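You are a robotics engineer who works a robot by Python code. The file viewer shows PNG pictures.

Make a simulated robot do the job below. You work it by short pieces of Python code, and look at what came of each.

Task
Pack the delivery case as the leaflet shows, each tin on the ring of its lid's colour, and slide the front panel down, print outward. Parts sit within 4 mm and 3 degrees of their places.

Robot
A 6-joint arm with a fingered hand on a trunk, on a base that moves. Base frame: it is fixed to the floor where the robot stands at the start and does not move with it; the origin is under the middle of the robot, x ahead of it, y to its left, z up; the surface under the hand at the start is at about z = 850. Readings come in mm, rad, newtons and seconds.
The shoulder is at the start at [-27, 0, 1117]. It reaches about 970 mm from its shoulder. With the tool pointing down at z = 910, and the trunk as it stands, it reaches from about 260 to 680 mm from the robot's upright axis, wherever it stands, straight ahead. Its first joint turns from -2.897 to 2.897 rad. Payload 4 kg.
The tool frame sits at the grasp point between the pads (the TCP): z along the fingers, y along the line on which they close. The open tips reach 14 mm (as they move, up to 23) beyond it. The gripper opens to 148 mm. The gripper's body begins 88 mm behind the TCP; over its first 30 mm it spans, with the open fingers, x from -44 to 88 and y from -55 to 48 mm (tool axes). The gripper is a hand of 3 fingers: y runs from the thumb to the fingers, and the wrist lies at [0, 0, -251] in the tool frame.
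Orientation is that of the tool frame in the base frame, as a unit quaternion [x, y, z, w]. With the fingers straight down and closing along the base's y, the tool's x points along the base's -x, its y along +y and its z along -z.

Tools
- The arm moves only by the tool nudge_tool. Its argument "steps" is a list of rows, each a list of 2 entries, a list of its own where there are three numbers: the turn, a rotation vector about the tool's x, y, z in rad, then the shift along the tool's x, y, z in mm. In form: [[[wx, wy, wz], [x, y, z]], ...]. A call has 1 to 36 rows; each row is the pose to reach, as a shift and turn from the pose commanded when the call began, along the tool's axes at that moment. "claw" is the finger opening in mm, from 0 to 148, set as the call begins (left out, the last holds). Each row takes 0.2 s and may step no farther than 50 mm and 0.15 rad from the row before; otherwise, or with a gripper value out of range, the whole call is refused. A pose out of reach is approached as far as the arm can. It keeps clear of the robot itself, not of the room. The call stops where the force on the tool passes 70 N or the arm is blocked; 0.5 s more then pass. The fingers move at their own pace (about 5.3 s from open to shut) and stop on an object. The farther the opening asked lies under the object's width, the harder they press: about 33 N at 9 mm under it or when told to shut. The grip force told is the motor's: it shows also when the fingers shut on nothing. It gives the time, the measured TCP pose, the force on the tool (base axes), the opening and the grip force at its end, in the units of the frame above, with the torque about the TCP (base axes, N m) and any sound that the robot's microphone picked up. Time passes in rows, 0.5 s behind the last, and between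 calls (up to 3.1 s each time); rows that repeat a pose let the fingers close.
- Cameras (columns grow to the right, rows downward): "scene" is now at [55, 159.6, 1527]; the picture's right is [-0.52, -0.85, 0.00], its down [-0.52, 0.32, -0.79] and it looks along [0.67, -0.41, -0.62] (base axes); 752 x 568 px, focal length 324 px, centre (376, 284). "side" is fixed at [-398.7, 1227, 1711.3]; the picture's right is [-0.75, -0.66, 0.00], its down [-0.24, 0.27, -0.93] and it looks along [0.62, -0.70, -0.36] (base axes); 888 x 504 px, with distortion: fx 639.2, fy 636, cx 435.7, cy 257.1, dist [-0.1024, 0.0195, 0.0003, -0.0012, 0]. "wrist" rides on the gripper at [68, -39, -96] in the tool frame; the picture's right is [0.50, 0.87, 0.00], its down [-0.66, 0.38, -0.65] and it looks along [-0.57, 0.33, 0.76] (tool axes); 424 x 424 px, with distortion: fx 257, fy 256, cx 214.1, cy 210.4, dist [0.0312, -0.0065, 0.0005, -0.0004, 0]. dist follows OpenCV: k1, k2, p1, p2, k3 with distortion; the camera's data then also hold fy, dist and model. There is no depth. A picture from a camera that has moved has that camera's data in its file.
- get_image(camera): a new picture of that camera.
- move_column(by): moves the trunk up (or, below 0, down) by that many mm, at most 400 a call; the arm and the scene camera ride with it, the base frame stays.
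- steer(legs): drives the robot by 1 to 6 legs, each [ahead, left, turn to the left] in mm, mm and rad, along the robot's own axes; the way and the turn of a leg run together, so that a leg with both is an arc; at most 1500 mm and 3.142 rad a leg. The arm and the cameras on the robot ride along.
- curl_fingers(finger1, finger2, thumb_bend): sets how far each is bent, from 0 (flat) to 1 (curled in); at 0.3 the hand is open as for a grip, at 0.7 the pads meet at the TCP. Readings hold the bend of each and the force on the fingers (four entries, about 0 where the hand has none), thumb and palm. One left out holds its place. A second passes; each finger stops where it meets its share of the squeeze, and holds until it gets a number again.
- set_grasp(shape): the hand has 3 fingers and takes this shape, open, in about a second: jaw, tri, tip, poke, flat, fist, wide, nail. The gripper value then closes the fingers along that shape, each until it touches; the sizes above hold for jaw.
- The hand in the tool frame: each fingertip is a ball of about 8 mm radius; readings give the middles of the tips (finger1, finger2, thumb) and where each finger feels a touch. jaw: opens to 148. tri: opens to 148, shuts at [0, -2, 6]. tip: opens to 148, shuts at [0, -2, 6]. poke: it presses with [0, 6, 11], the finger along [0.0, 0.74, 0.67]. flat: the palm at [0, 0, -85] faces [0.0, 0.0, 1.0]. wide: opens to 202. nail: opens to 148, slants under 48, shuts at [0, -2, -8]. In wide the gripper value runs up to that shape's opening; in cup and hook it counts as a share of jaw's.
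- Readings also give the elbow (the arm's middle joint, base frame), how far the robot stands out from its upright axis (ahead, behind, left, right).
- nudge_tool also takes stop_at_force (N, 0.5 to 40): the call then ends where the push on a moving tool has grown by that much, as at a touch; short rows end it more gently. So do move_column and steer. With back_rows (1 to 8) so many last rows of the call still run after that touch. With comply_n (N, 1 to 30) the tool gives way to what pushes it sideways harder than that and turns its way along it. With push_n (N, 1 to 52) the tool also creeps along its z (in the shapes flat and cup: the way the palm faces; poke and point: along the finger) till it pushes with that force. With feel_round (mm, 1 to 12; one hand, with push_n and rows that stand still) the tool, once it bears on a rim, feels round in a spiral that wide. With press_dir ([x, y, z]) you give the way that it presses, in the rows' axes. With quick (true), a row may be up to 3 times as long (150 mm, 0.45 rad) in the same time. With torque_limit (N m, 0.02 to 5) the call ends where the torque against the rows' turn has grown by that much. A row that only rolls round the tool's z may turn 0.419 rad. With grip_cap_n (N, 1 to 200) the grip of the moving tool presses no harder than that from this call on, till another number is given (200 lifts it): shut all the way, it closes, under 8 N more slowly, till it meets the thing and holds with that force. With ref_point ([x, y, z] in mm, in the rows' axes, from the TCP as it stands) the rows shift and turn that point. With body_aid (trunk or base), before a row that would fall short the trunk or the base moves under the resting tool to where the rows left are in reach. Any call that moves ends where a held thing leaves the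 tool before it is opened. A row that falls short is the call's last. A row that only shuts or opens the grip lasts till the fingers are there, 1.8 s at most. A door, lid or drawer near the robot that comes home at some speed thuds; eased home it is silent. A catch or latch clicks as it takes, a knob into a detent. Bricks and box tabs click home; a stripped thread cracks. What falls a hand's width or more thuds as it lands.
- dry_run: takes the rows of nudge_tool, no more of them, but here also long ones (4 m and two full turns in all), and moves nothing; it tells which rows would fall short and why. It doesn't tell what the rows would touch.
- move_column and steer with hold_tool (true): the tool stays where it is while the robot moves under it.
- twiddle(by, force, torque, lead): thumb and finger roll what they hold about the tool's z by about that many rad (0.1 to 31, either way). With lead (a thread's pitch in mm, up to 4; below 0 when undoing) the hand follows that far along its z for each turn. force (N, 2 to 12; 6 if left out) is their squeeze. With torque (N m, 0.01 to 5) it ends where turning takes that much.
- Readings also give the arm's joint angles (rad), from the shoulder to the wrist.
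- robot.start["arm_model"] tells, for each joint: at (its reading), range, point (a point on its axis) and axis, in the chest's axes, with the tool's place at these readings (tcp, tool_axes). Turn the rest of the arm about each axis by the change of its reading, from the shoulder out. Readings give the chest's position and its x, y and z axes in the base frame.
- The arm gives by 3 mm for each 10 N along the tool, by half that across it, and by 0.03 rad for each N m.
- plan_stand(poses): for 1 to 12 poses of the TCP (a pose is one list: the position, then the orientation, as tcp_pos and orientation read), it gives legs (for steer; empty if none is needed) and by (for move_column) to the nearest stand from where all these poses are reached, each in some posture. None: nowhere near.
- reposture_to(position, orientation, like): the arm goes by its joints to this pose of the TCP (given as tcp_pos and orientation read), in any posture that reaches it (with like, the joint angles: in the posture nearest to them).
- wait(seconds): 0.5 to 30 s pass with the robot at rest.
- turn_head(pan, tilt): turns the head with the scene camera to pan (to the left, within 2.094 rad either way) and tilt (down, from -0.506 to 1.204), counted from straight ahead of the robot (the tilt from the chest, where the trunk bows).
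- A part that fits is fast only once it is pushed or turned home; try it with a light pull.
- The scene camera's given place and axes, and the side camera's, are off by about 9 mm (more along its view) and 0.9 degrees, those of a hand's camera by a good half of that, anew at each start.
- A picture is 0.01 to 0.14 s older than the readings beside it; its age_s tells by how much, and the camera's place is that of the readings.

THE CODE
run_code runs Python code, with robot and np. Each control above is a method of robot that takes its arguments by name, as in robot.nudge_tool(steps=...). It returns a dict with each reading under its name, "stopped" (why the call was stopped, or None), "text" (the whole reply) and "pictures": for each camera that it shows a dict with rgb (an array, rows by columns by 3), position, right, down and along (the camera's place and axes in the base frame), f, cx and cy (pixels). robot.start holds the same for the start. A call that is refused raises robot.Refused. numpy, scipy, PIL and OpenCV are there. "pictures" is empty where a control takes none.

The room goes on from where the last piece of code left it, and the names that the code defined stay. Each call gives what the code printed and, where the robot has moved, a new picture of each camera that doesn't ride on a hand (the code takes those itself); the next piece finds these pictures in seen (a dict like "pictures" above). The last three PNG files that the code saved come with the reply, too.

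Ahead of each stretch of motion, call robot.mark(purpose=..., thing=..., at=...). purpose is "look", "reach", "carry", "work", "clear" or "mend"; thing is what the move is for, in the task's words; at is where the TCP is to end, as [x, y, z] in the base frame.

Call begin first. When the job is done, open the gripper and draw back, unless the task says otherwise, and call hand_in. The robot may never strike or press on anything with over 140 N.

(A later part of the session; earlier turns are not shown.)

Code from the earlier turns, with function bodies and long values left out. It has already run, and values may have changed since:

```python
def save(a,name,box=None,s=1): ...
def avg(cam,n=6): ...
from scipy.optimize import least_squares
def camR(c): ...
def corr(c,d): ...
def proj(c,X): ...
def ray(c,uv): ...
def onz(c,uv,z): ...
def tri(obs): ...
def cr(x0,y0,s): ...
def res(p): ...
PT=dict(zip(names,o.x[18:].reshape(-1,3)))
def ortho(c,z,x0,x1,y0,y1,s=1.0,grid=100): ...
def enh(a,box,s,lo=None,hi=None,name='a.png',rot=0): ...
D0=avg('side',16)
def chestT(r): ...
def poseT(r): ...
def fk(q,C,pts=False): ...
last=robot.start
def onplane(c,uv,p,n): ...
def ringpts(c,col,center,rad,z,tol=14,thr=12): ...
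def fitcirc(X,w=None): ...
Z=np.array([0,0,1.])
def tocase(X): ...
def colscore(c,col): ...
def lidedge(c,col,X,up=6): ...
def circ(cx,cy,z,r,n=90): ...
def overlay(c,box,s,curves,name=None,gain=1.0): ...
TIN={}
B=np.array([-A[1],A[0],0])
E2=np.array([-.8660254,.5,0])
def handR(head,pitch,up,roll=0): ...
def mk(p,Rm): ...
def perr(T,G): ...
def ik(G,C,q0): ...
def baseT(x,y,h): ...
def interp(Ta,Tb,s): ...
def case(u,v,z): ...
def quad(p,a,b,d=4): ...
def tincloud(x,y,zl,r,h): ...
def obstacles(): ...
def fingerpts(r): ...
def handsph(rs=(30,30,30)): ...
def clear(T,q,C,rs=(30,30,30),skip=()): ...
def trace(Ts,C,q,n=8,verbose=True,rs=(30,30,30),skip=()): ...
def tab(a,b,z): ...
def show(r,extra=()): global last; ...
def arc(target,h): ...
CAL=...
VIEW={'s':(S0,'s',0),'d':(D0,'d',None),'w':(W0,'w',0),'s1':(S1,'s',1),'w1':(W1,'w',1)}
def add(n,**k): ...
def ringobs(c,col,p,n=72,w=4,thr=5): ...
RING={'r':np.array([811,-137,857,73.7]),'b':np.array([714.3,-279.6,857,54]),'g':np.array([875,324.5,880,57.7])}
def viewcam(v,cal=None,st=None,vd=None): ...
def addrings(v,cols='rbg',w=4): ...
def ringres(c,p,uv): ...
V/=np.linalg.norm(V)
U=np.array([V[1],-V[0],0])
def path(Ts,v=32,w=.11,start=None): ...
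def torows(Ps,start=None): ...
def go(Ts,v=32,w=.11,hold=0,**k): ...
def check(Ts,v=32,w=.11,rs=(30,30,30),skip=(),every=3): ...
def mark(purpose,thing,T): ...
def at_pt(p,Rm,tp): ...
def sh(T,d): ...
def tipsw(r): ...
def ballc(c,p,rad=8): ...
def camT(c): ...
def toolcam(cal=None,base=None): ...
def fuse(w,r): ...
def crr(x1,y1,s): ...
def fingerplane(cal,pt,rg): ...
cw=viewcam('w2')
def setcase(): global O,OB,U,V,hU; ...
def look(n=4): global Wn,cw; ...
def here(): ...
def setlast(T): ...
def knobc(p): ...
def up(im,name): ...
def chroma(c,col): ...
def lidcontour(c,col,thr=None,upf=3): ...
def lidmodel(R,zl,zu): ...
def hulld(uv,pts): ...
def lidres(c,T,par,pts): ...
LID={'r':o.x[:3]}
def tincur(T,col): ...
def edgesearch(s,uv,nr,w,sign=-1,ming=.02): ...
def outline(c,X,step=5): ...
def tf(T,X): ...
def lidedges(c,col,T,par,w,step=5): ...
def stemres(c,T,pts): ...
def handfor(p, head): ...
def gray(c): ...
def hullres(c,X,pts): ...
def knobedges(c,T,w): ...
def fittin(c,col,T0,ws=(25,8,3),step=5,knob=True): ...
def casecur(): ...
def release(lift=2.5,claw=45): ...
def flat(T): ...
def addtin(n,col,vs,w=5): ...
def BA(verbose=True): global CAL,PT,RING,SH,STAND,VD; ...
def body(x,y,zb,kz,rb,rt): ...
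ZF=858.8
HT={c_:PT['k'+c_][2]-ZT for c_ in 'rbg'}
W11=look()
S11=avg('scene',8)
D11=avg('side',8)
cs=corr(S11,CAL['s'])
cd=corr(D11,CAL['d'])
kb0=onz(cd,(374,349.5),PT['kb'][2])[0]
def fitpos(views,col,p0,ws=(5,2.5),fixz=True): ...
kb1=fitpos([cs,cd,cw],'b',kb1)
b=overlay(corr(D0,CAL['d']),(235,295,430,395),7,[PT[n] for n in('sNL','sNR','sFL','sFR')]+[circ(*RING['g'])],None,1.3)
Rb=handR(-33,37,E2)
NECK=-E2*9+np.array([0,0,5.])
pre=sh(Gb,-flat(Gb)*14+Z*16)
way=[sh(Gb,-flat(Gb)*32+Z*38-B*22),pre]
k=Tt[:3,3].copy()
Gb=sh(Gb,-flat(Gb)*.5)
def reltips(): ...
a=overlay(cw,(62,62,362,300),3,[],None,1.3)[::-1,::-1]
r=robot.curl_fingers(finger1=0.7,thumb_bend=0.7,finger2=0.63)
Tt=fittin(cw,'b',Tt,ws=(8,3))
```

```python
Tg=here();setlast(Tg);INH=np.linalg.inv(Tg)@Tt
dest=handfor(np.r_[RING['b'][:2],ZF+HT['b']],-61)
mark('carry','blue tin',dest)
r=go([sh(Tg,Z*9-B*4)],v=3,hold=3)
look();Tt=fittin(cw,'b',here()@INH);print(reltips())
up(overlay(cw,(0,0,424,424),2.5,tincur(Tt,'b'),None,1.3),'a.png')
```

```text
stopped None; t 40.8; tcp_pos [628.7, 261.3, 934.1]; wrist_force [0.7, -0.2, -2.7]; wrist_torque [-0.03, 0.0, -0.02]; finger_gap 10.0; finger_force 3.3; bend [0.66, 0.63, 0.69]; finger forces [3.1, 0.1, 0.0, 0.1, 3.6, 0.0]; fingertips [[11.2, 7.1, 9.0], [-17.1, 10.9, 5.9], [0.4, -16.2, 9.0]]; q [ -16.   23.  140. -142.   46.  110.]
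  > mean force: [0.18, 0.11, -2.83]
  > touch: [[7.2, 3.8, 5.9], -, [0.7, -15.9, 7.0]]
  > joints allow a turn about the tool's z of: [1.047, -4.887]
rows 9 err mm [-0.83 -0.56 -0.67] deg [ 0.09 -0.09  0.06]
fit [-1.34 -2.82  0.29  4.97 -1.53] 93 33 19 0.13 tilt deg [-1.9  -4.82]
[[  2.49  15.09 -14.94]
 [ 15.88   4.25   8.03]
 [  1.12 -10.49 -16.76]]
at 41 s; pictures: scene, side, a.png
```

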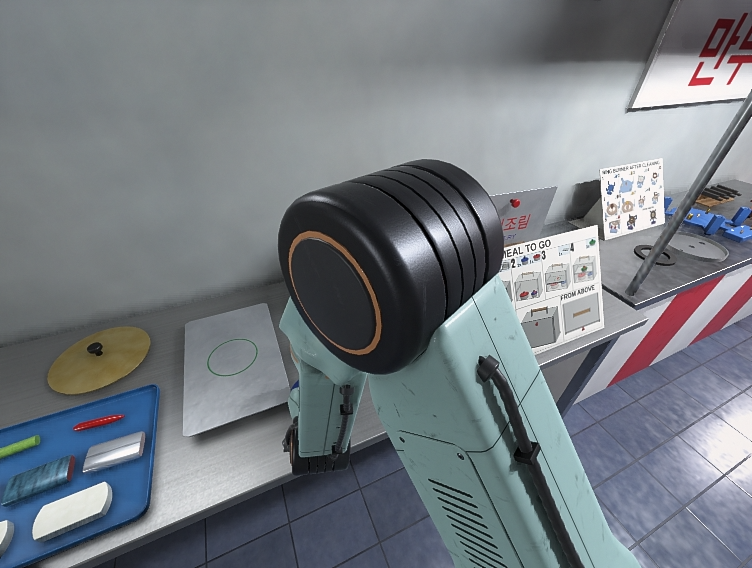

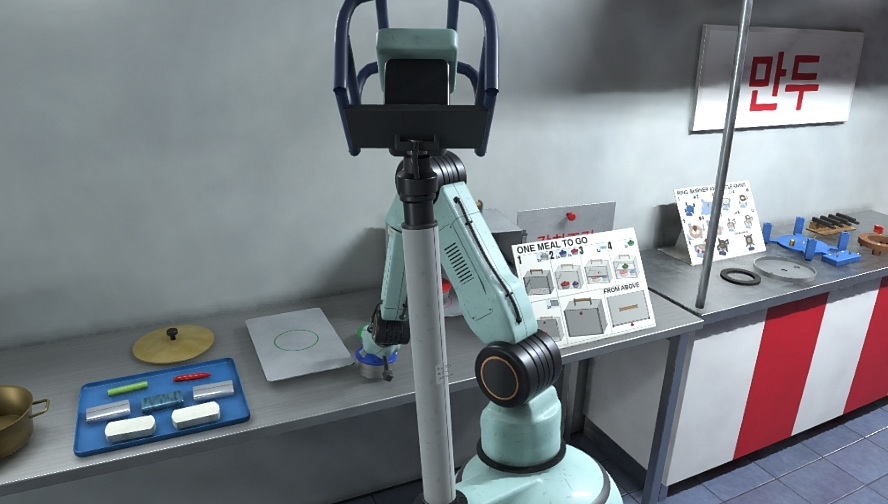

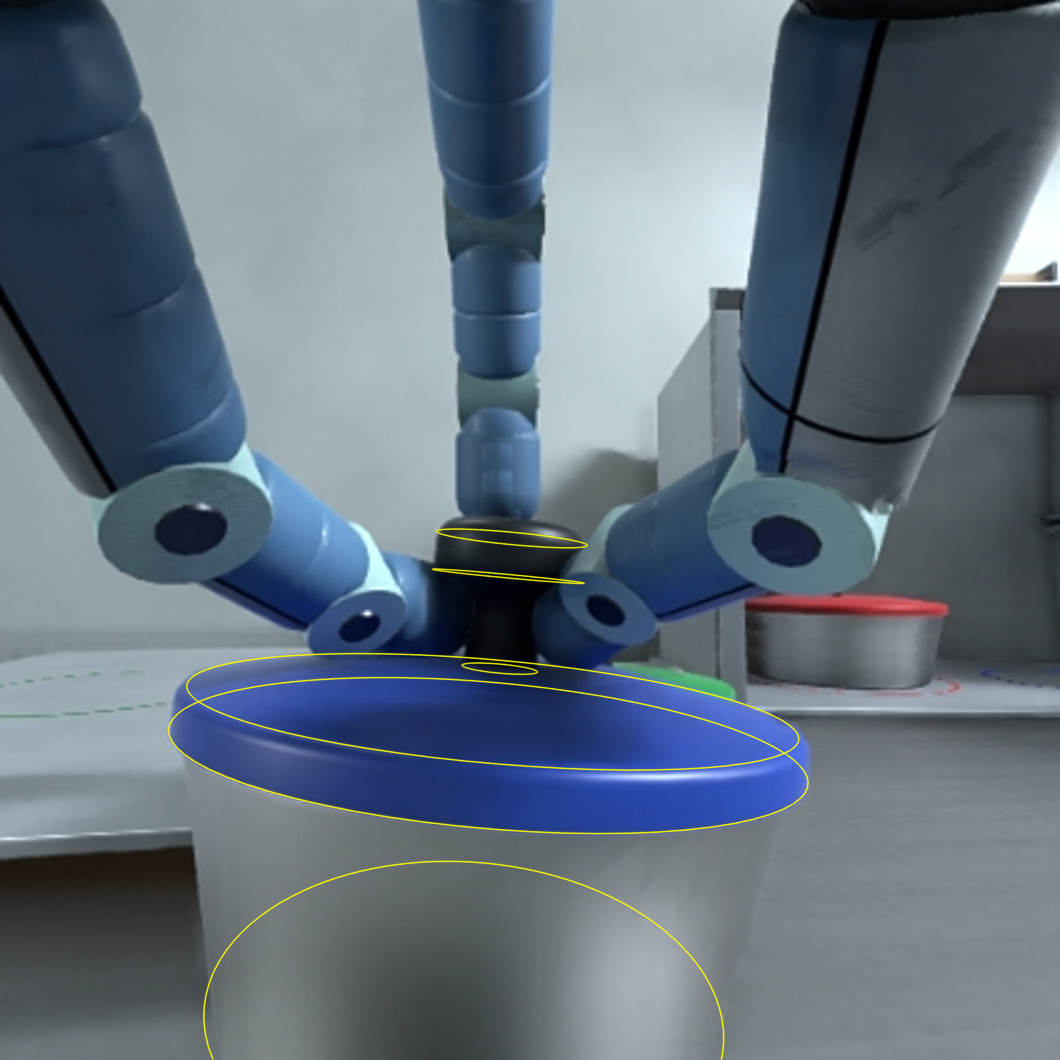

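```python
Tg=here();setlast(Tg);INH=np.linalg.inv(Tg)@Tt
way=[handfor(case(-245,190,ZF+HT['b']+8),-50),handfor(case(-160,50,ZF+HT['b']+11),-61),handfor(case(-50,-20,ZF+HT['b']+12),-64)]
r=go(way,v=22,hold=1)
W12=look();Tt=fittin(cw,'b',here()@INH);print(reltips())
up(overlay(cw,(0,0,424,424),3,tincur(Tt,'b')+tincur(mk(PT['kr2'],np.eye(3)),'r')+[circ(*RING['r']),circ(*RING['b'])],None,1.2),'a.png')
```

```text
stopped None; t 45.6; tcp_pos [626.1, -128.5, 944.4]; wrist_force [-0.4, -0.2, -3.7]; wrist_torque [-0.02, -0.04, 0.01]; finger_gap 9.9; finger_force 3.2; bend [0.66, 0.63, 0.69]; finger forces [3.5, 0.0, 0.0, 0.0, 3.0, 0.0]; fingertips [[11.2, 7.1, 9.0], [-17.1, 10.9, 5.9], [0.4, -16.2, 9.0]]; q [  22.   36.  103. -131.   25.   86.]
  > touch: [[8.0, 4.7, 6.6], -, [0.0, -14.0, 4.8]]
  > joints allow a turn about the tool's z of: [1.396, -4.538]
rows 22 err mm [-1.22 -0.03  1.25] deg [ 0.19 -0.14 -0.47]
fit [-0.15 -0.13  0.24  0.95 -0.43] 74 37 20 0.12 tilt deg [-0.57 -1.09]
[[  1.83  14.09 -16.37]
 [ 15.36   6.09   7.67]
 [  2.08 -11.59 -16.02]]
at 46 s; pictures: scene, side, a.png
```

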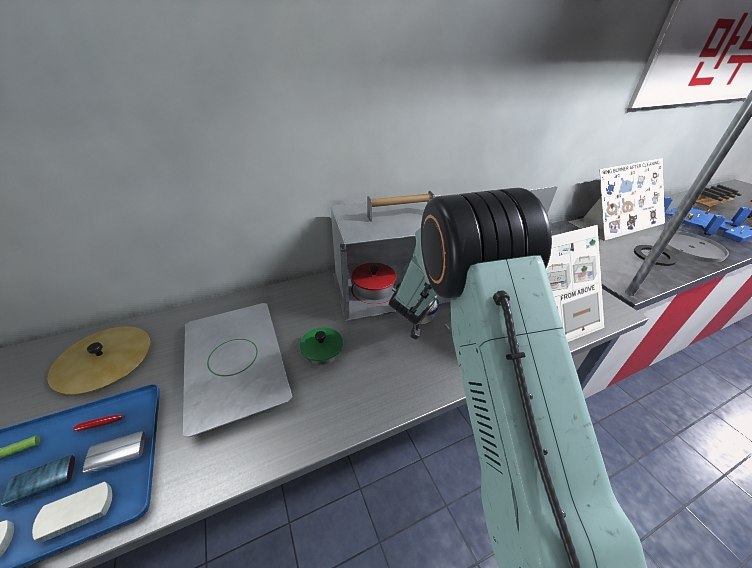

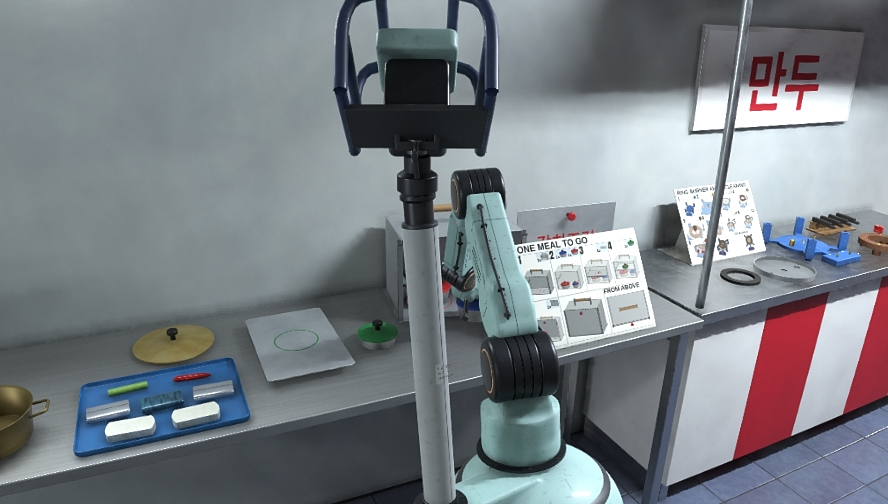

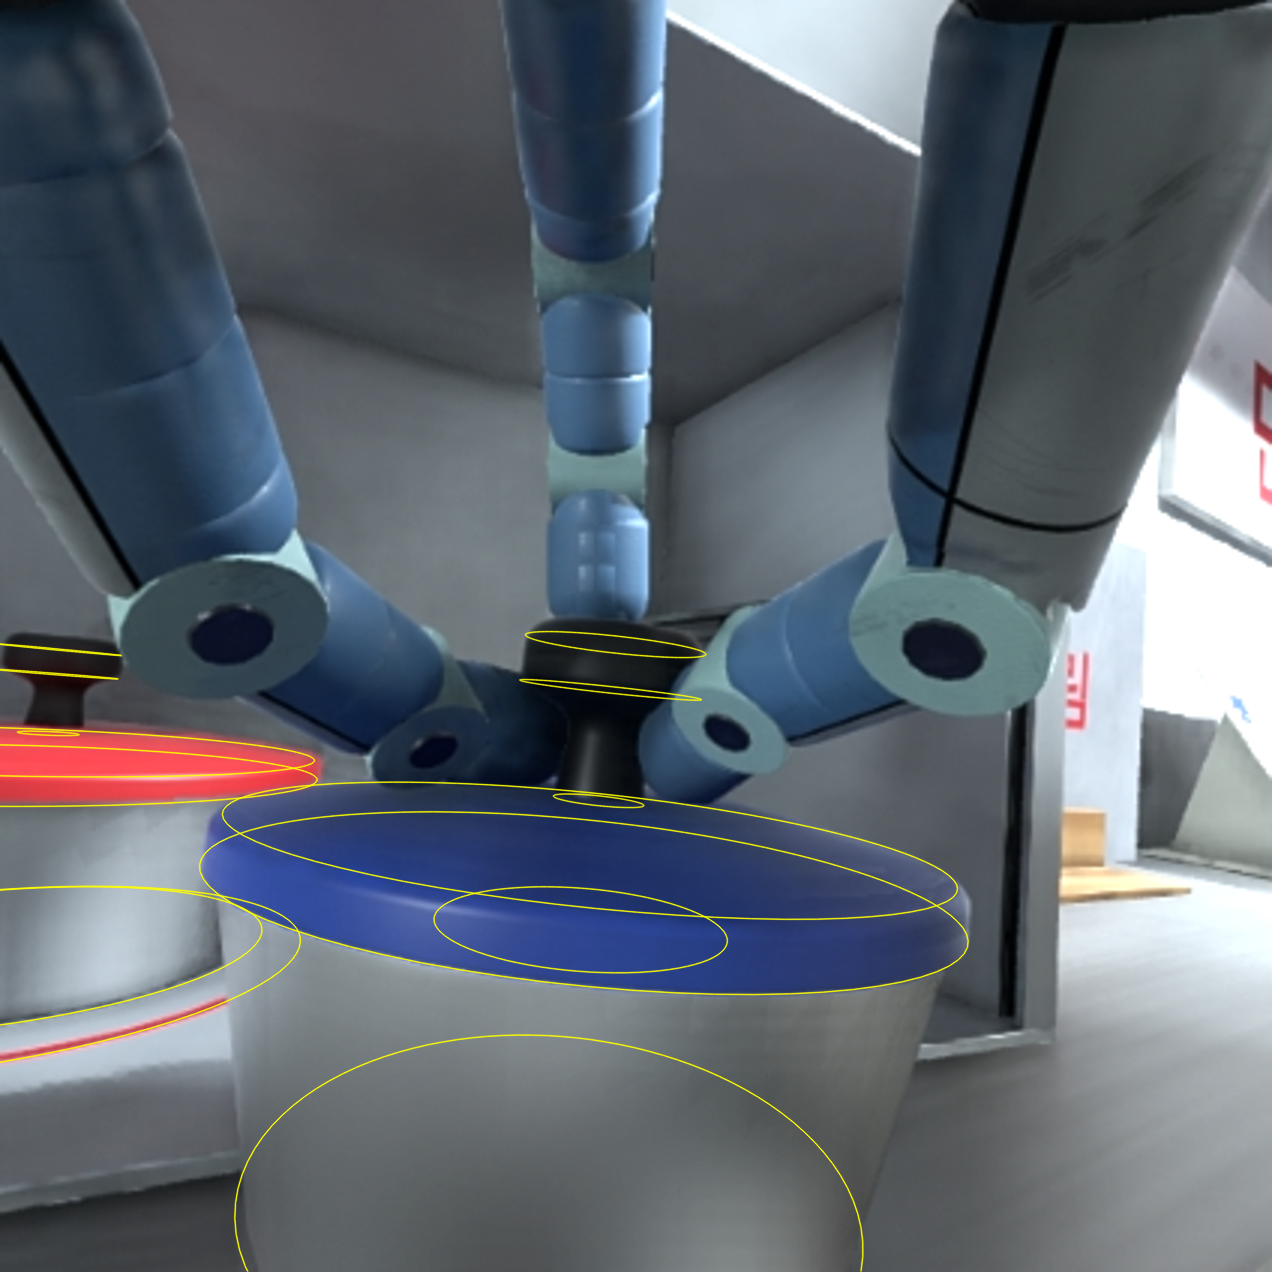

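```python
INH=np.linalg.inv(here())@Tt;CAL0=dict(CAL)
S12=avg('scene',8);VIEW['w12']=(W12,'w',1);VIEW['s12']=(S12,'s',1);VIEW['w11']=(W11,'w',1)
addrings('w12','r',4);addrings('s12','rg',2);addrings('w11','rb',3)
addtin('kr2','r',['w12','s12','w11'],4);addtin('kg','g',['s12','w11'],4)
BA(('kr2','cFL','cFR','kg'));print(tocase(PT['kr2'])-tocase(RING['r'][:3]),tocase(RING['r'][:3]),tocase(RING['b'][:3]))
overlay(viewcam('s12'),(340,250,410,320),16,body(*PT['kr2'][:2],RING['r'][2],PT['kr2'][2],60,69)+[circ(*RING['r'])],'a.png',1.4)
cw=corr(W12,CAL['w']);Tt=fittin(cw,'b',Tt,ws=(4,3));INH=np.linalg.inv(here())@Tt;setlast(here());ZF=RING['b'][2]-.3
way=[handfor(np.r_[RING['b'][:2],ZF+HT['b']+5],-62)];check(way,v=18,skip=('b',))
```

```text
w12 r 7 | s12 r 27 | s12 g 72 | w11 r 12 | w11 b 6 | 
cost 348.820890254558 2644 2 [ 71.41  51.78  55.7  -35.3  -29.2   -0.12   0.99]
s [ 8.59 -5.89 12.05  0.2   0.9  -0.4 ]
d [ 0.54  3.24 12.39 -0.01  0.74 -0.24]
w [-5.63  0.04  5.04 -0.29  0.05 -0.18]
{0: array([0.64, 0.03, 0.02])}
{'r': array([ 810.47, -139.91,  859.6 ,   72.59]), 'b': array([ 716.06, -280.36,  859.56,   53.44]), 'g': array([876.31, 318.62, 880.63,  57.35])}
{'w9': array([-0.08, -0.08, -0.12,  0.01, -0.03, -0.12]), 'w12': array([ 0.61, -0.59, -0.  , -0.01,  0.03,  0.01]), 's12': array([ 0.03, -0.13,  0.25, -0.  ,  0.01,  0.01]), 'w11': array([-0.81,  0.04,  0.04,  0.05, -0.03, -0.02])}
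cFL [ 778.19   10.06 1109.12] [   0.25  181.71 1109.12] 0.5
cFR [ 577.58 -292.56 1109.53] [  -0.74 -181.36 1109.53] 0.4
kg [743.95 143.52 915.83] [-101.79  274.31  915.83] 1.5
kr2 [ 814.25 -143.18  943.68] [114.68  73.6  943.68] 0.0
[[ 4.96 -0.65 84.08]] [[109.72  74.25 859.6 ]] [[108.18 -94.97 859.56]]
fit [-0.02  0.11  0.3   0.02  0.02] 70 37 19 0.1 tilt deg [-0.54 -1.11]
1 [  23.   40.   95. -128.   22.   81.] err 0.0 min5 22 step 3  {}
2 [  25.   46.   83. -118.   17.   68.] err 0.0 min5 17 step 5  {'r': 46, 'tab': 57}
3 [ 27.  53.  68. -95.  13.  42.] err 0.0 min5 13 step 11  {'case': 45, 'r': 37, 'tab': 54}
4 [ 28.  59.  55. -68.  13.  14.] err 0.0 min5 13 step 10  {'case': 24, 'leaf': 59, 'r': 37, 'tab': 53}
12 every row is in reach
fingertips at the last pose, as now bent (base frame): [[729.0, -274.0, 924.0], [729.0, -290.0, 949.0], [707.0, -287.0, 925.0]]
at 46 s; pictures: scene, side, a.png
```

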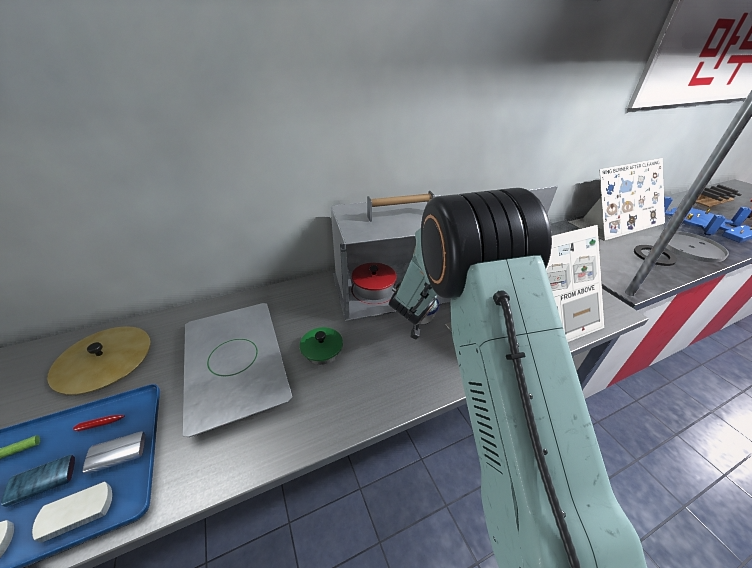

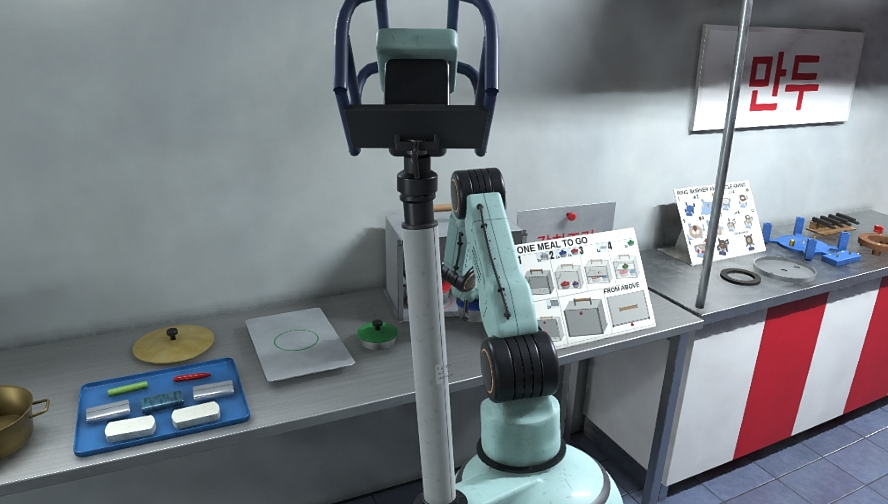

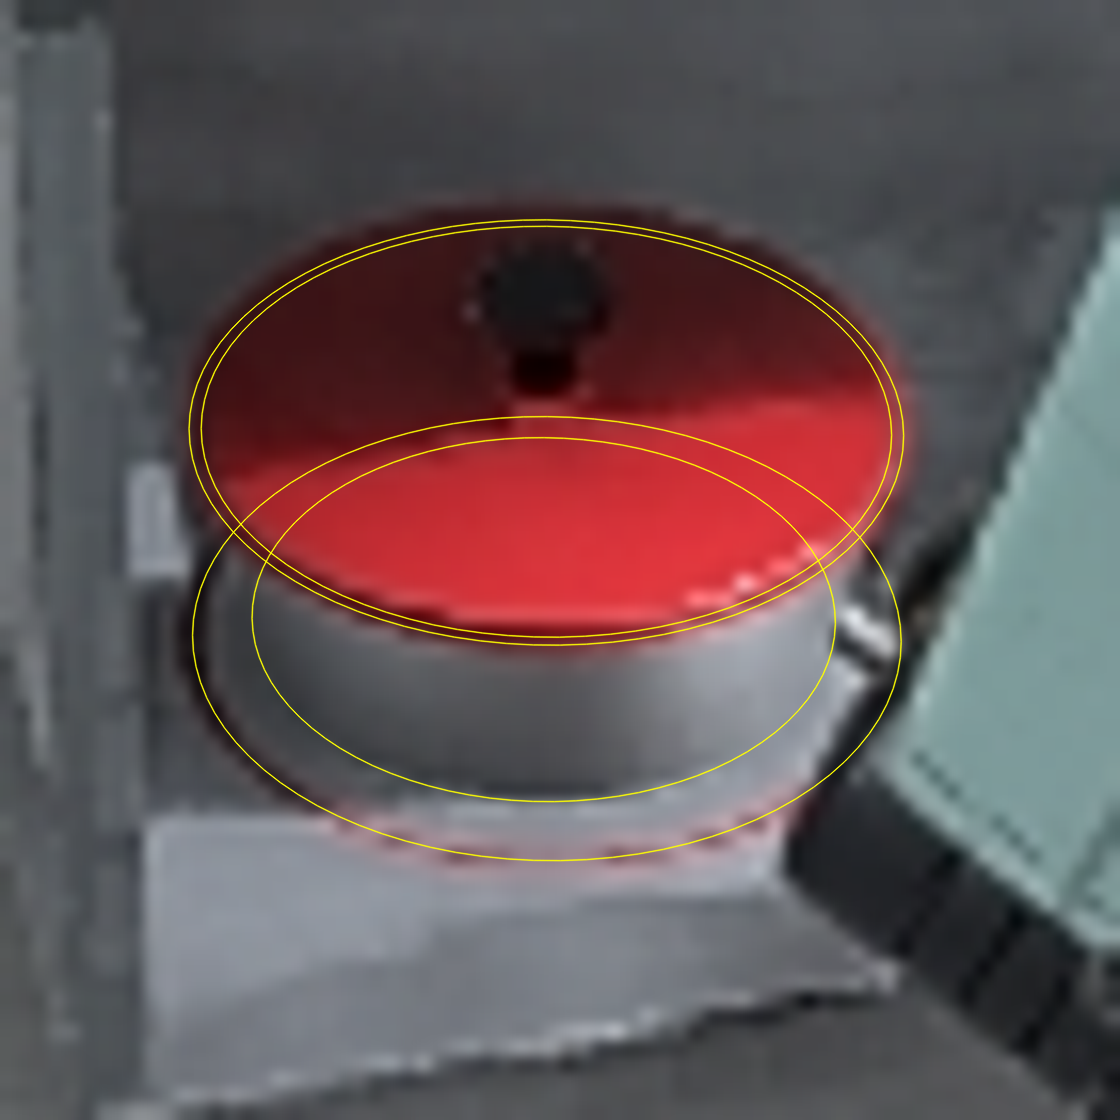

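```python
mark('carry','blue tin',sh(way[-1],[0,0,-5]))
r=go(way,v=18,hold=2)
W13=look();Tt=fittin(cw,'b',here()@INH);print(reltips());off=tf(Tt,[0,0,-HT['b']*.8])[0]-RING['b'][:3];off[2]-=HT['b']*.2;print(off)
Tr13=fittin(cw,'r',mk(PT['kr2'],np.eye(3)),ws=(5,3),knob=False) if False else None
up(overlay(cw,(0,0,424,424),2.5,tincur(Tt,'b')+tincur(mk(PT['kr2'],np.eye(3)),'r')+[circ(*RING['b'])]+casecur()[4:],None,1.2),'a.png')
if r['stopped'] is None and np.linalg.norm(off[:2])<6:
    setlast(here());G=sh(here(),-off+U*.4-Z*2)
    r=go([G],v=3,hold=2,stop_at_force=4)
    W14=look();Tt=fittin(cw,'b',here()@INH);print(reltips(),tf(Tt,[0,0,-HT['b']])[0]-RING['b'][:3])
    up(overlay(cw,(0,0,424,424),2.5,tincur(Tt,'b')+[circ(*RING['b'])]+casecur()[4:],None,1.2),'b.png')
```

```text
stopped None; t 48.5; tcp_pos [717.6, -276.0, 934.5]; wrist_force [0.4, 0.3, -2.5]; wrist_torque [-0.02, -0.02, 0.02]; finger_gap 9.9; finger_force 3.7; bend [0.66, 0.63, 0.69]; finger forces [3.6, 0.1, 0.0, 0.1, 3.0, 0.1]; fingertips [[11.2, 7.1, 9.0], [-17.1, 10.9, 5.9], [0.4, -16.2, 9.0]]; q [ 27.  59.  56. -68.  14.  14.]
  > mean force: [0.01, 0.06, -2.8]
  > touch: [[8.6, 4.0, 6.7], -, [0.5, -14.4, 5.3]]
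  > joints allow a turn about the tool's z of: [2.793, -3.316]
rows 14 err mm [-0.57  2.09 -1.52] deg [-0.19  0.42  0.06]
fit [-0.05 -0.06 -0.04  0.32  0.09] 62 39 24 0.12 tilt deg [ 0.53 -0.21]
[[  1.86  13.75 -16.94]
 [ 15.25   6.58   7.44]
 [  2.55 -11.9  -15.96]]
[-1.1   2.06  3.18]
stopped stopped in row 5: the force on the tool changed by as much as was asked; the commanded pose now lies on the row's line, as far along as the tool got; t 50.0; tcp_pos [720.6, -279.8, 932.5]; wrist_force [-0.6, 1.0, -1.4]; wrist_torque [-0.01, 0.01, -0.02]; finger_gap 10.0; finger_force 4.1; bend [0.66, 0.63, 0.69]; finger forces [4.0, 0.0, 0.1, 0.0, 4.1, 0.0]; fingertips [[9.7, 7.1, 7.8], [-17.1, 10.9, 5.9], [0.4, -16.2, 9.0]]; q [ 28.  60.  54. -66.  14.  11.]
  > touch: [[8.2, 4.7, 7.1], -, [1.4, -14.2, 8.0]]
  > joints allow a turn about the tool's z of: [2.793, -3.142]
  > stopped in row 5: the force on the tool changed by as much as was asked; the commanded pose now lies on the row's line, as far along as the tool got
rows 6 err mm [ 1.52 -1.31  3.16] deg [ 0.04 -0.11 -0.03]
fit [ 0.09  0.12  0.23 -0.06 -0.41] 63 39 21 0.12 tilt deg [-0.06  0.14]
[[  1.79  13.01 -15.36]
 [ 15.34   6.35   7.18]
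 [  2.63 -12.08 -16.25]] [ 1.85 -1.56  1.71]
at 50 s; pictures: scene, side, a.png, b.png
```

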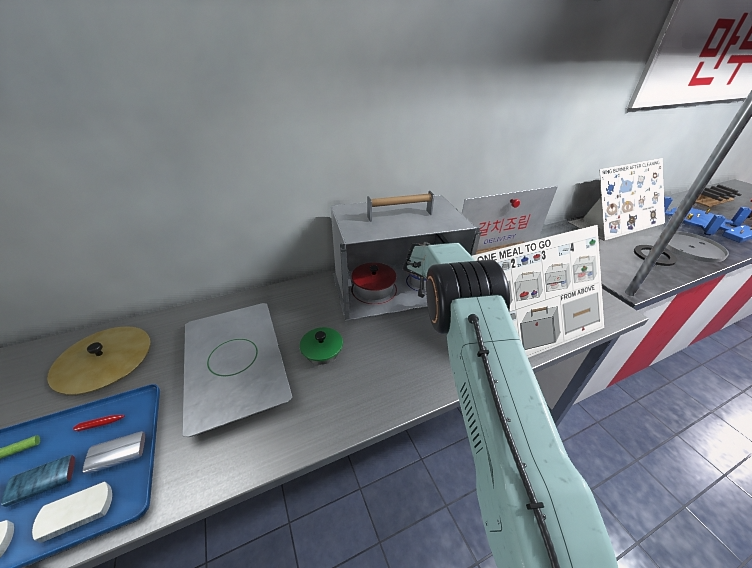

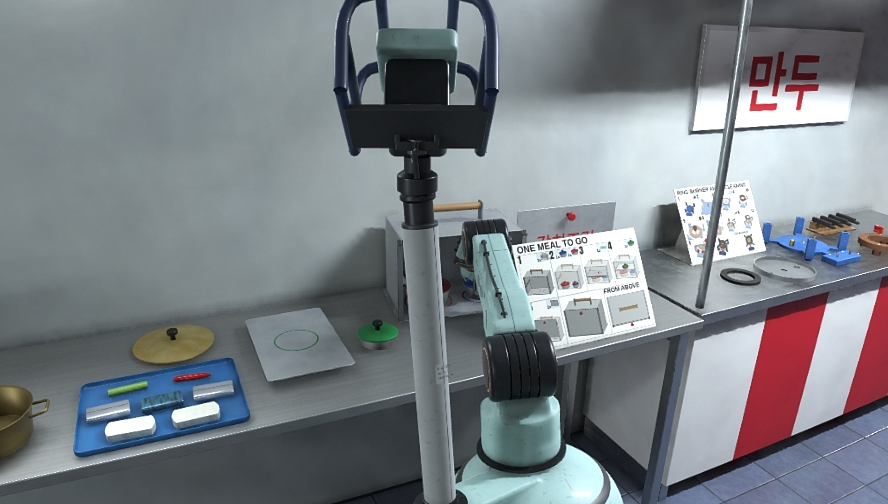

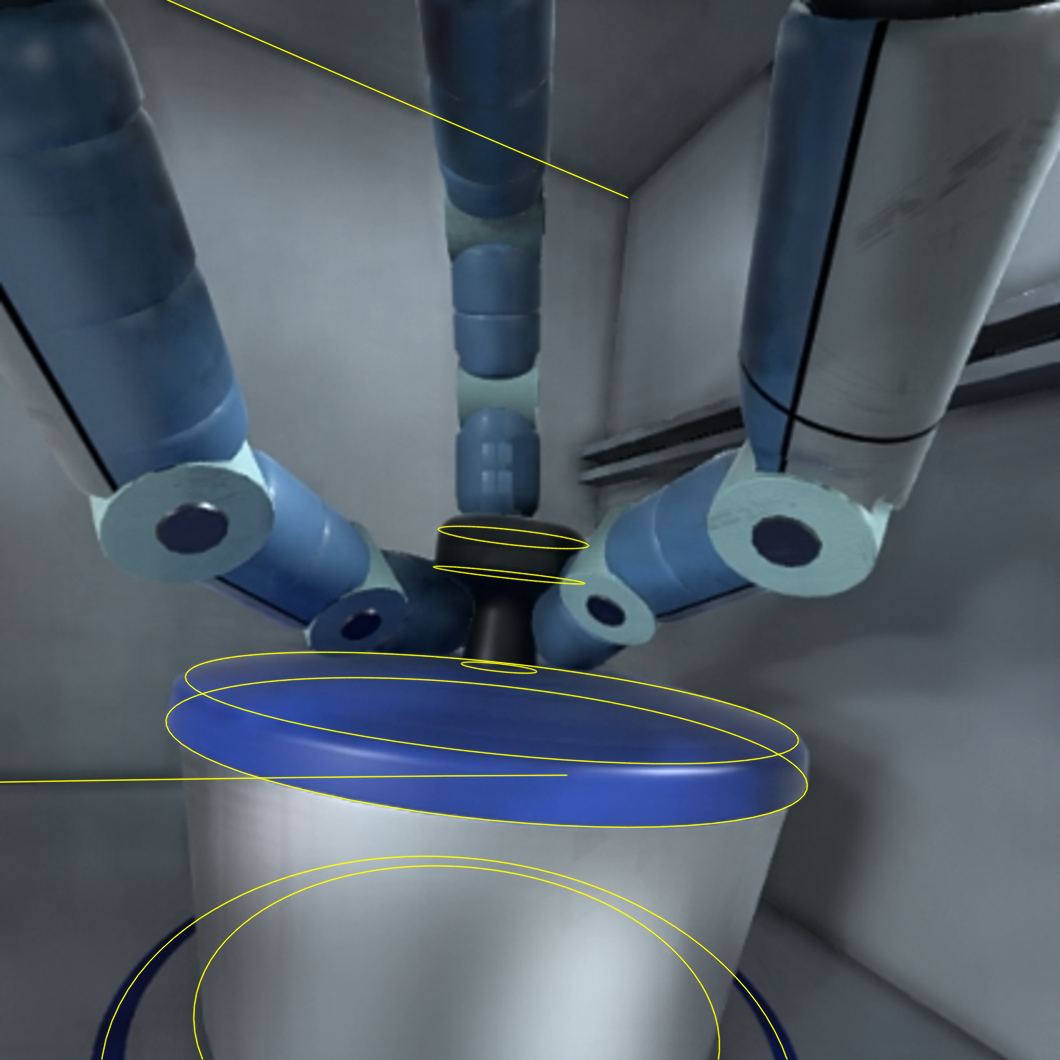

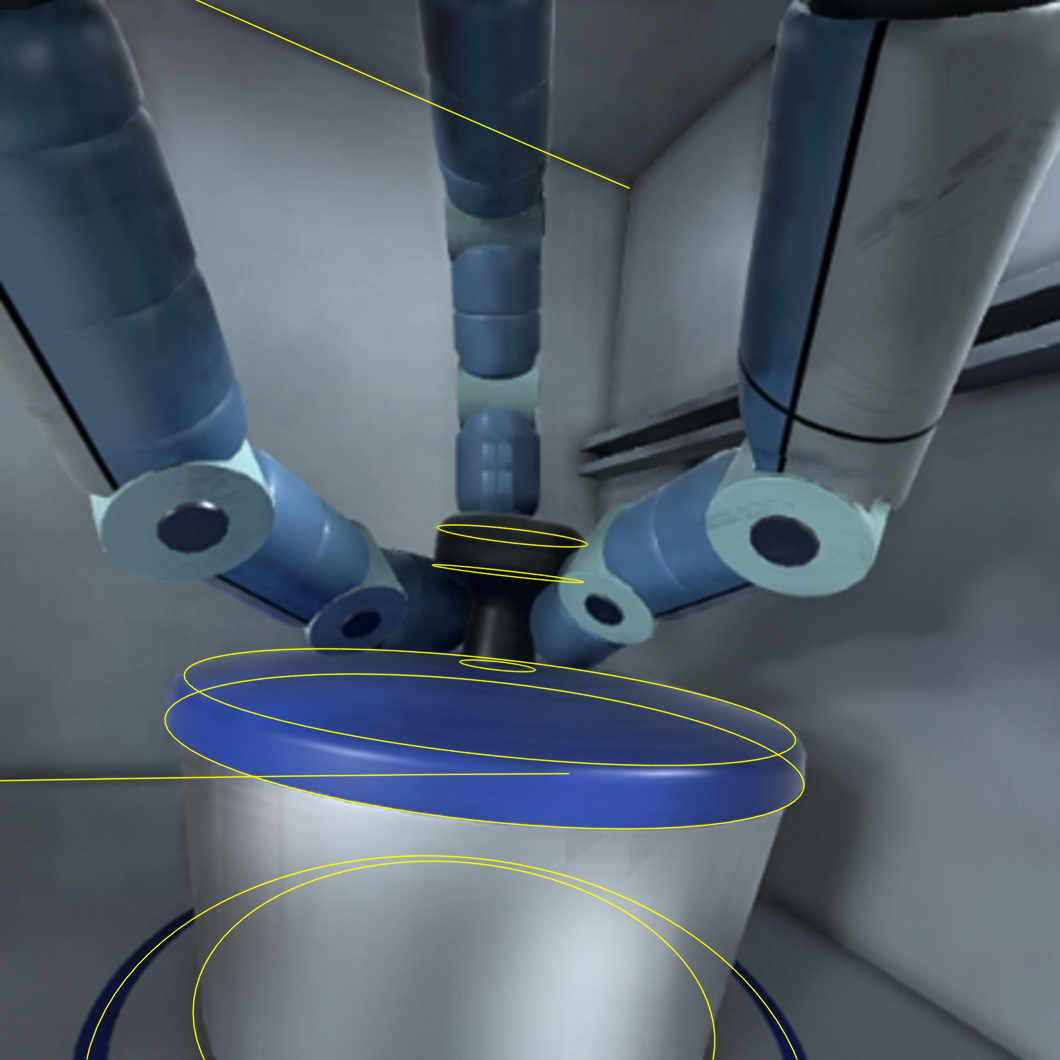

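```python
def ringxy(c,col,z=None,n=240):
    p=RING[col].copy()
    if z is not None: p[2]=z
    uv=ringobs(c,col[0],p,n=n,w=9);o=least_squares(lambda x:ringres(c,np.r_[x,p[2:]],uv),p[:2],loss='soft_l1');print('ring',len(uv),o.x-p[:2],np.median(abs(o.fun)).round(2));return o.x
for z in(RING['b'][2],RING['b'][2]+1):
    xy=ringxy(cw,'b',z);d=np.r_[Tt[:2,3]-xy,0];print(d@U,d@V)
print(Tt[2,3]-PT['kb'][2],PT['kr2'][2]-PT['kr'][2])
```

```text
ring 42 [ 1.12 -1.16] 0.29
0.6465915153357389 0.17417096841764135
ring 42 [ 0.91 -1.14] 1.01
0.831944189330347 0.2733452486191907
8.620924634439803 7.344611722660034
at 50 s; pictures: none, as the robot has not moved
```

```python
out=mk(case(-15,0,985),handR(-59,40,E2))
mark('clear','blue tin',out)
release(4.5,40)
Tt=fittin(cw,'b',Tt,ws=(8,3));xy=ringxy(cw,'b');d=np.r_[Tt[:2,3]-xy,0];print(d@U,d@V,reltips())
T=here();way=[sh(T,-flat(T)*4+Z*3),sh(T,-flat(T)*40+Z*14),out]
trace([T]+way,chestT(last),np.array(last['joint angles']),8,skip=('b',))
up(overlay(cw,(0,0,424,424),2.5,[],None,1.2),'b.png')
```

```text
stopped None; t 52.9; tcp_pos [718.5, -280.5, 938.2]; wrist_force [-1.1, 0.6, 2.9]; wrist_torque [0.02, -0.05, 0.0]; finger_gap 39.3; finger_force 0.1; bend [0.6, 0.59, 0.59]; finger forces [2.6, 0.0, 0.0, 0.0, 0.1, 0.1]; fingertips [[23.0, 15.1, 6.0], [-23.1, 14.1, 6.4], [-0.1, -28.6, 6.8]]; q [ 28.  60.  54. -65.  14.  11.]
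  > touch: [[29.2, 12.8, 11.8], -, -]
  > joints allow a turn about the tool's z of: [2.793, -3.142]
fit [ 0.6  -3.17  0.18 -0.29 -0.22] 59 39 30 0.14 tilt deg [-0.28  0.43]
ring 33 [ 1.03 -2.37] 0.14
2.298936746291003 -1.0788725648932747 [[ -8.21  25.27 -17.04]
 [ 16.44   6.79  17.27]
 [ -4.84 -23.94 -13.65]]
1 [ 28.  59.  56. -67.  14.  13.] err 0.0 min5 14 step 0  {'case': 22, 'leaf': 59, 'r': 39, 'tab': 55}
2 [ 27.  52.  69. -92.  13.  38.] err 0.0 min5 13 step 4  {'case': 25, 'r': 40, 'tab': 59}
3 [  22.   35.   94. -106.   14.   62.] err 0.0 min5 13 step 5  {'case': 39, 'r': 40}
at 53 s; pictures: scene, side, b.png
```

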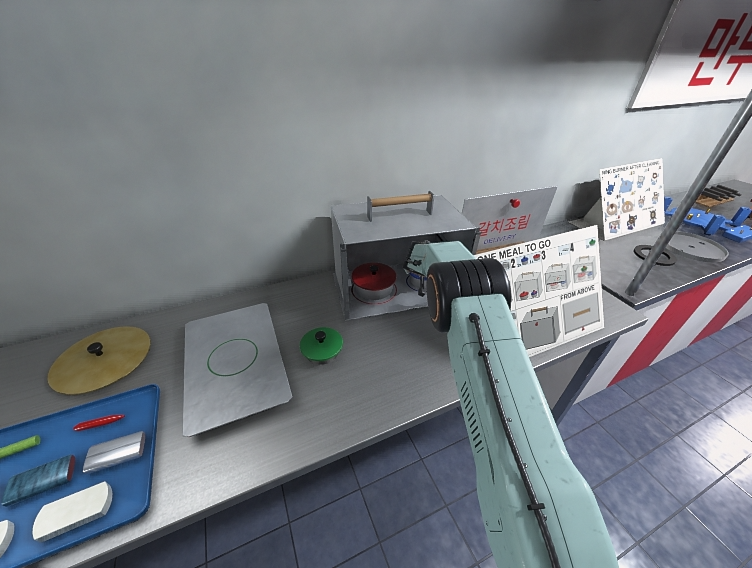

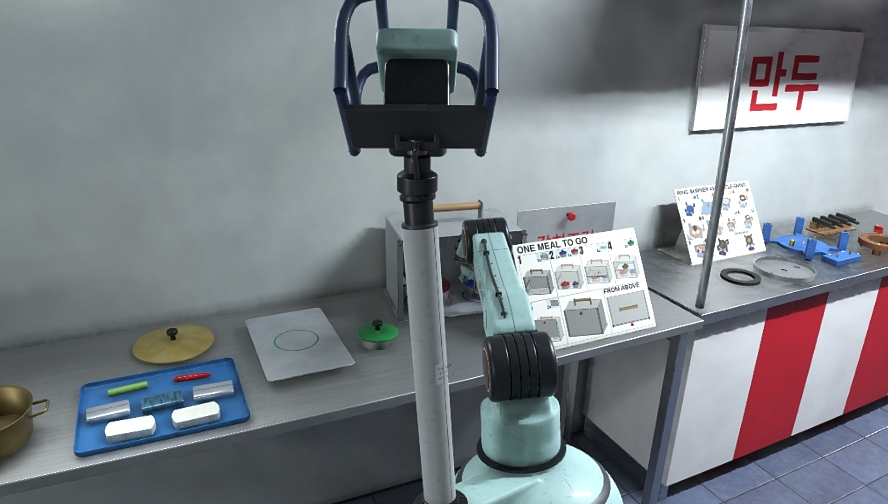

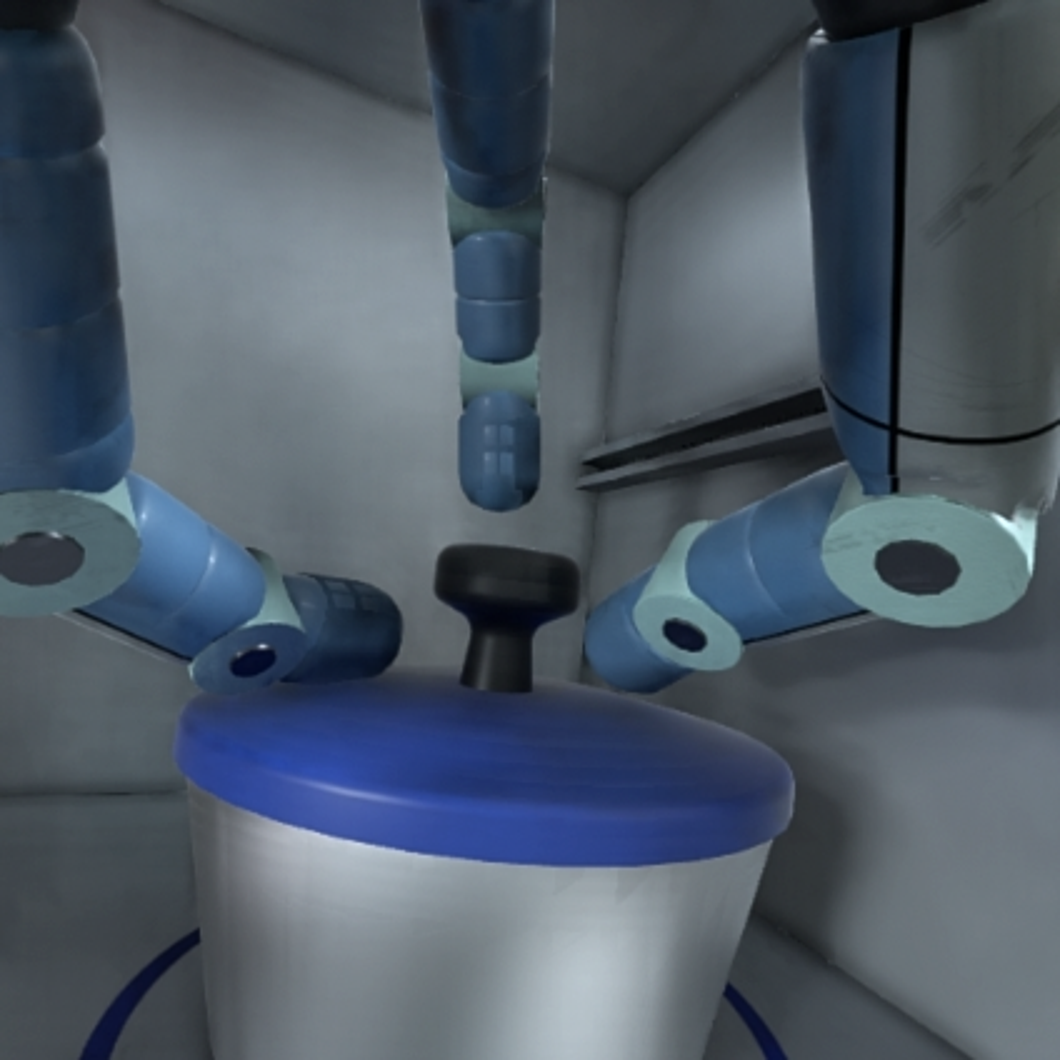

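```python
W15=Wn
out=mk(case(5,15,985),handR(-56,41,E2));way=[sh(T,-flat(T)*4+Z*4),sh(T,-flat(T)*40+Z*16),out]
trace([T]+way,chestT(last),np.array(last['joint angles']),8,skip=('b',))
mark('clear','blue tin',out)
r=go(way,v=18,hold=1)
W16=look();S16=avg('scene',6)
Tt=fittin(cw,'b',Tt,ws=(6,3),step=3);PT['kb2']=Tt[:3,3].copy()
VIEW['w16']=(W16,'w',1);addrings('w16','rb',6);addtin('kb2','b',['w16'],4);addtin('kr2','r',['w16'],5)
BA(('kr2','kb2'))
for c_ in 'rb': print(c_,tocase(PT['k'+c_+'2'])-tocase(RING[c_][:3]),tocase(RING[c_][:3]))
up(overlay(viewcam('w16'),(0,0,424,424),3,tincur(mk(PT['kb2'],np.eye(3)),'b')+tincur(mk(PT['kr2'],np.eye(3)),'r')+[circ(*RING['r']),circ(*RING['b'])],None,1.2),'b.png')
```

```text
1 [ 28.  59.  56. -67.  14.  12.] err 0.0 min5 14 step 0  {'case': 22, 'leaf': 59, 'r': 39, 'tab': 55}
2 [ 27.  51.  69. -91.  13.  37.] err 0.0 min5 13 step 3  {'case': 24, 'r': 41}
3 [ 22.  36.  90. -93.  11.  48.] err 0.0 min5 11 step 3  {'case': 33, 'r': 38}
stopped None; t 55.5; tcp_pos [690.7, -130.6, 981.9]; wrist_force [0.2, 0.1, 0.2]; wrist_torque [0.01, 0.01, 0.0]; finger_gap 39.5; finger_force 0.1; bend [0.59, 0.59, 0.59]; finger forces [0.0, 0.0, 0.0, 0.0, 0.0, 0.0]; fingertips [[24.2, 13.7, 5.9], [-23.1, 14.1, 6.4], [-0.1, -28.6, 6.8]]; q [ 22.  37.  90. -97.  11.  52.]
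  > joints allow a turn about the tool's z of: [2.094, -3.84]
rows 12 err mm [ 0.28  1.16 -3.1 ] deg [-0.31 -0.24 -0.06]
fit [ 1.36 -2.58 -3.03  1.35  0.65] 40 12 13 0.05 tilt deg [ 0.37 -0.92]
w16 r 14 | w16 b 43 | 
cost 388.62654340791823 2791 2 [ 71.43  51.84  55.75 -35.28 -29.21  -0.13   0.98]
s [ 8.7  -5.97 12.04  0.19  0.9  -0.39]
d [ 0.71  2.84 12.02 -0.02  0.74 -0.23]
w [-5.62  0.03  4.97 -0.27  0.05 -0.19]
{0: array([0.57, 0.06, 0.01])}
{'r': array([ 810.52, -140.07,  859.37,   72.69]), 'b': array([ 716.14, -280.42,  859.31,   53.41]), 'g': array([876.43, 318.63, 880.45,  57.37])}
{'w12': array([ 0.71, -0.6 , -0.11, -0.01,  0.04,  0.01]), 's12': array([ 0.03, -0.14,  0.32, -0.01,  0.01,  0.02]), 'w11': array([-0.84,  0.03,  0.04,  0.05, -0.03, -0.03]), 'w16': array([ 0.22,  0.2 ,  0.05,  0.07, -0.03, -0.02])}
kb2 [ 720.31 -288.76  935.33] [116.35 -99.64 935.33] 0.0
kr2 [ 813.96 -142.79  943.6 ] [114.22  73.77 943.6 ] 0.0
r [[ 4.37 -0.37 84.23]] [[109.85  74.14 859.37]]
b [[ 8.07 -4.67 76.01]] [[108.28 -94.97 859.31]]
at 56 s; pictures: scene, side, b.png
```

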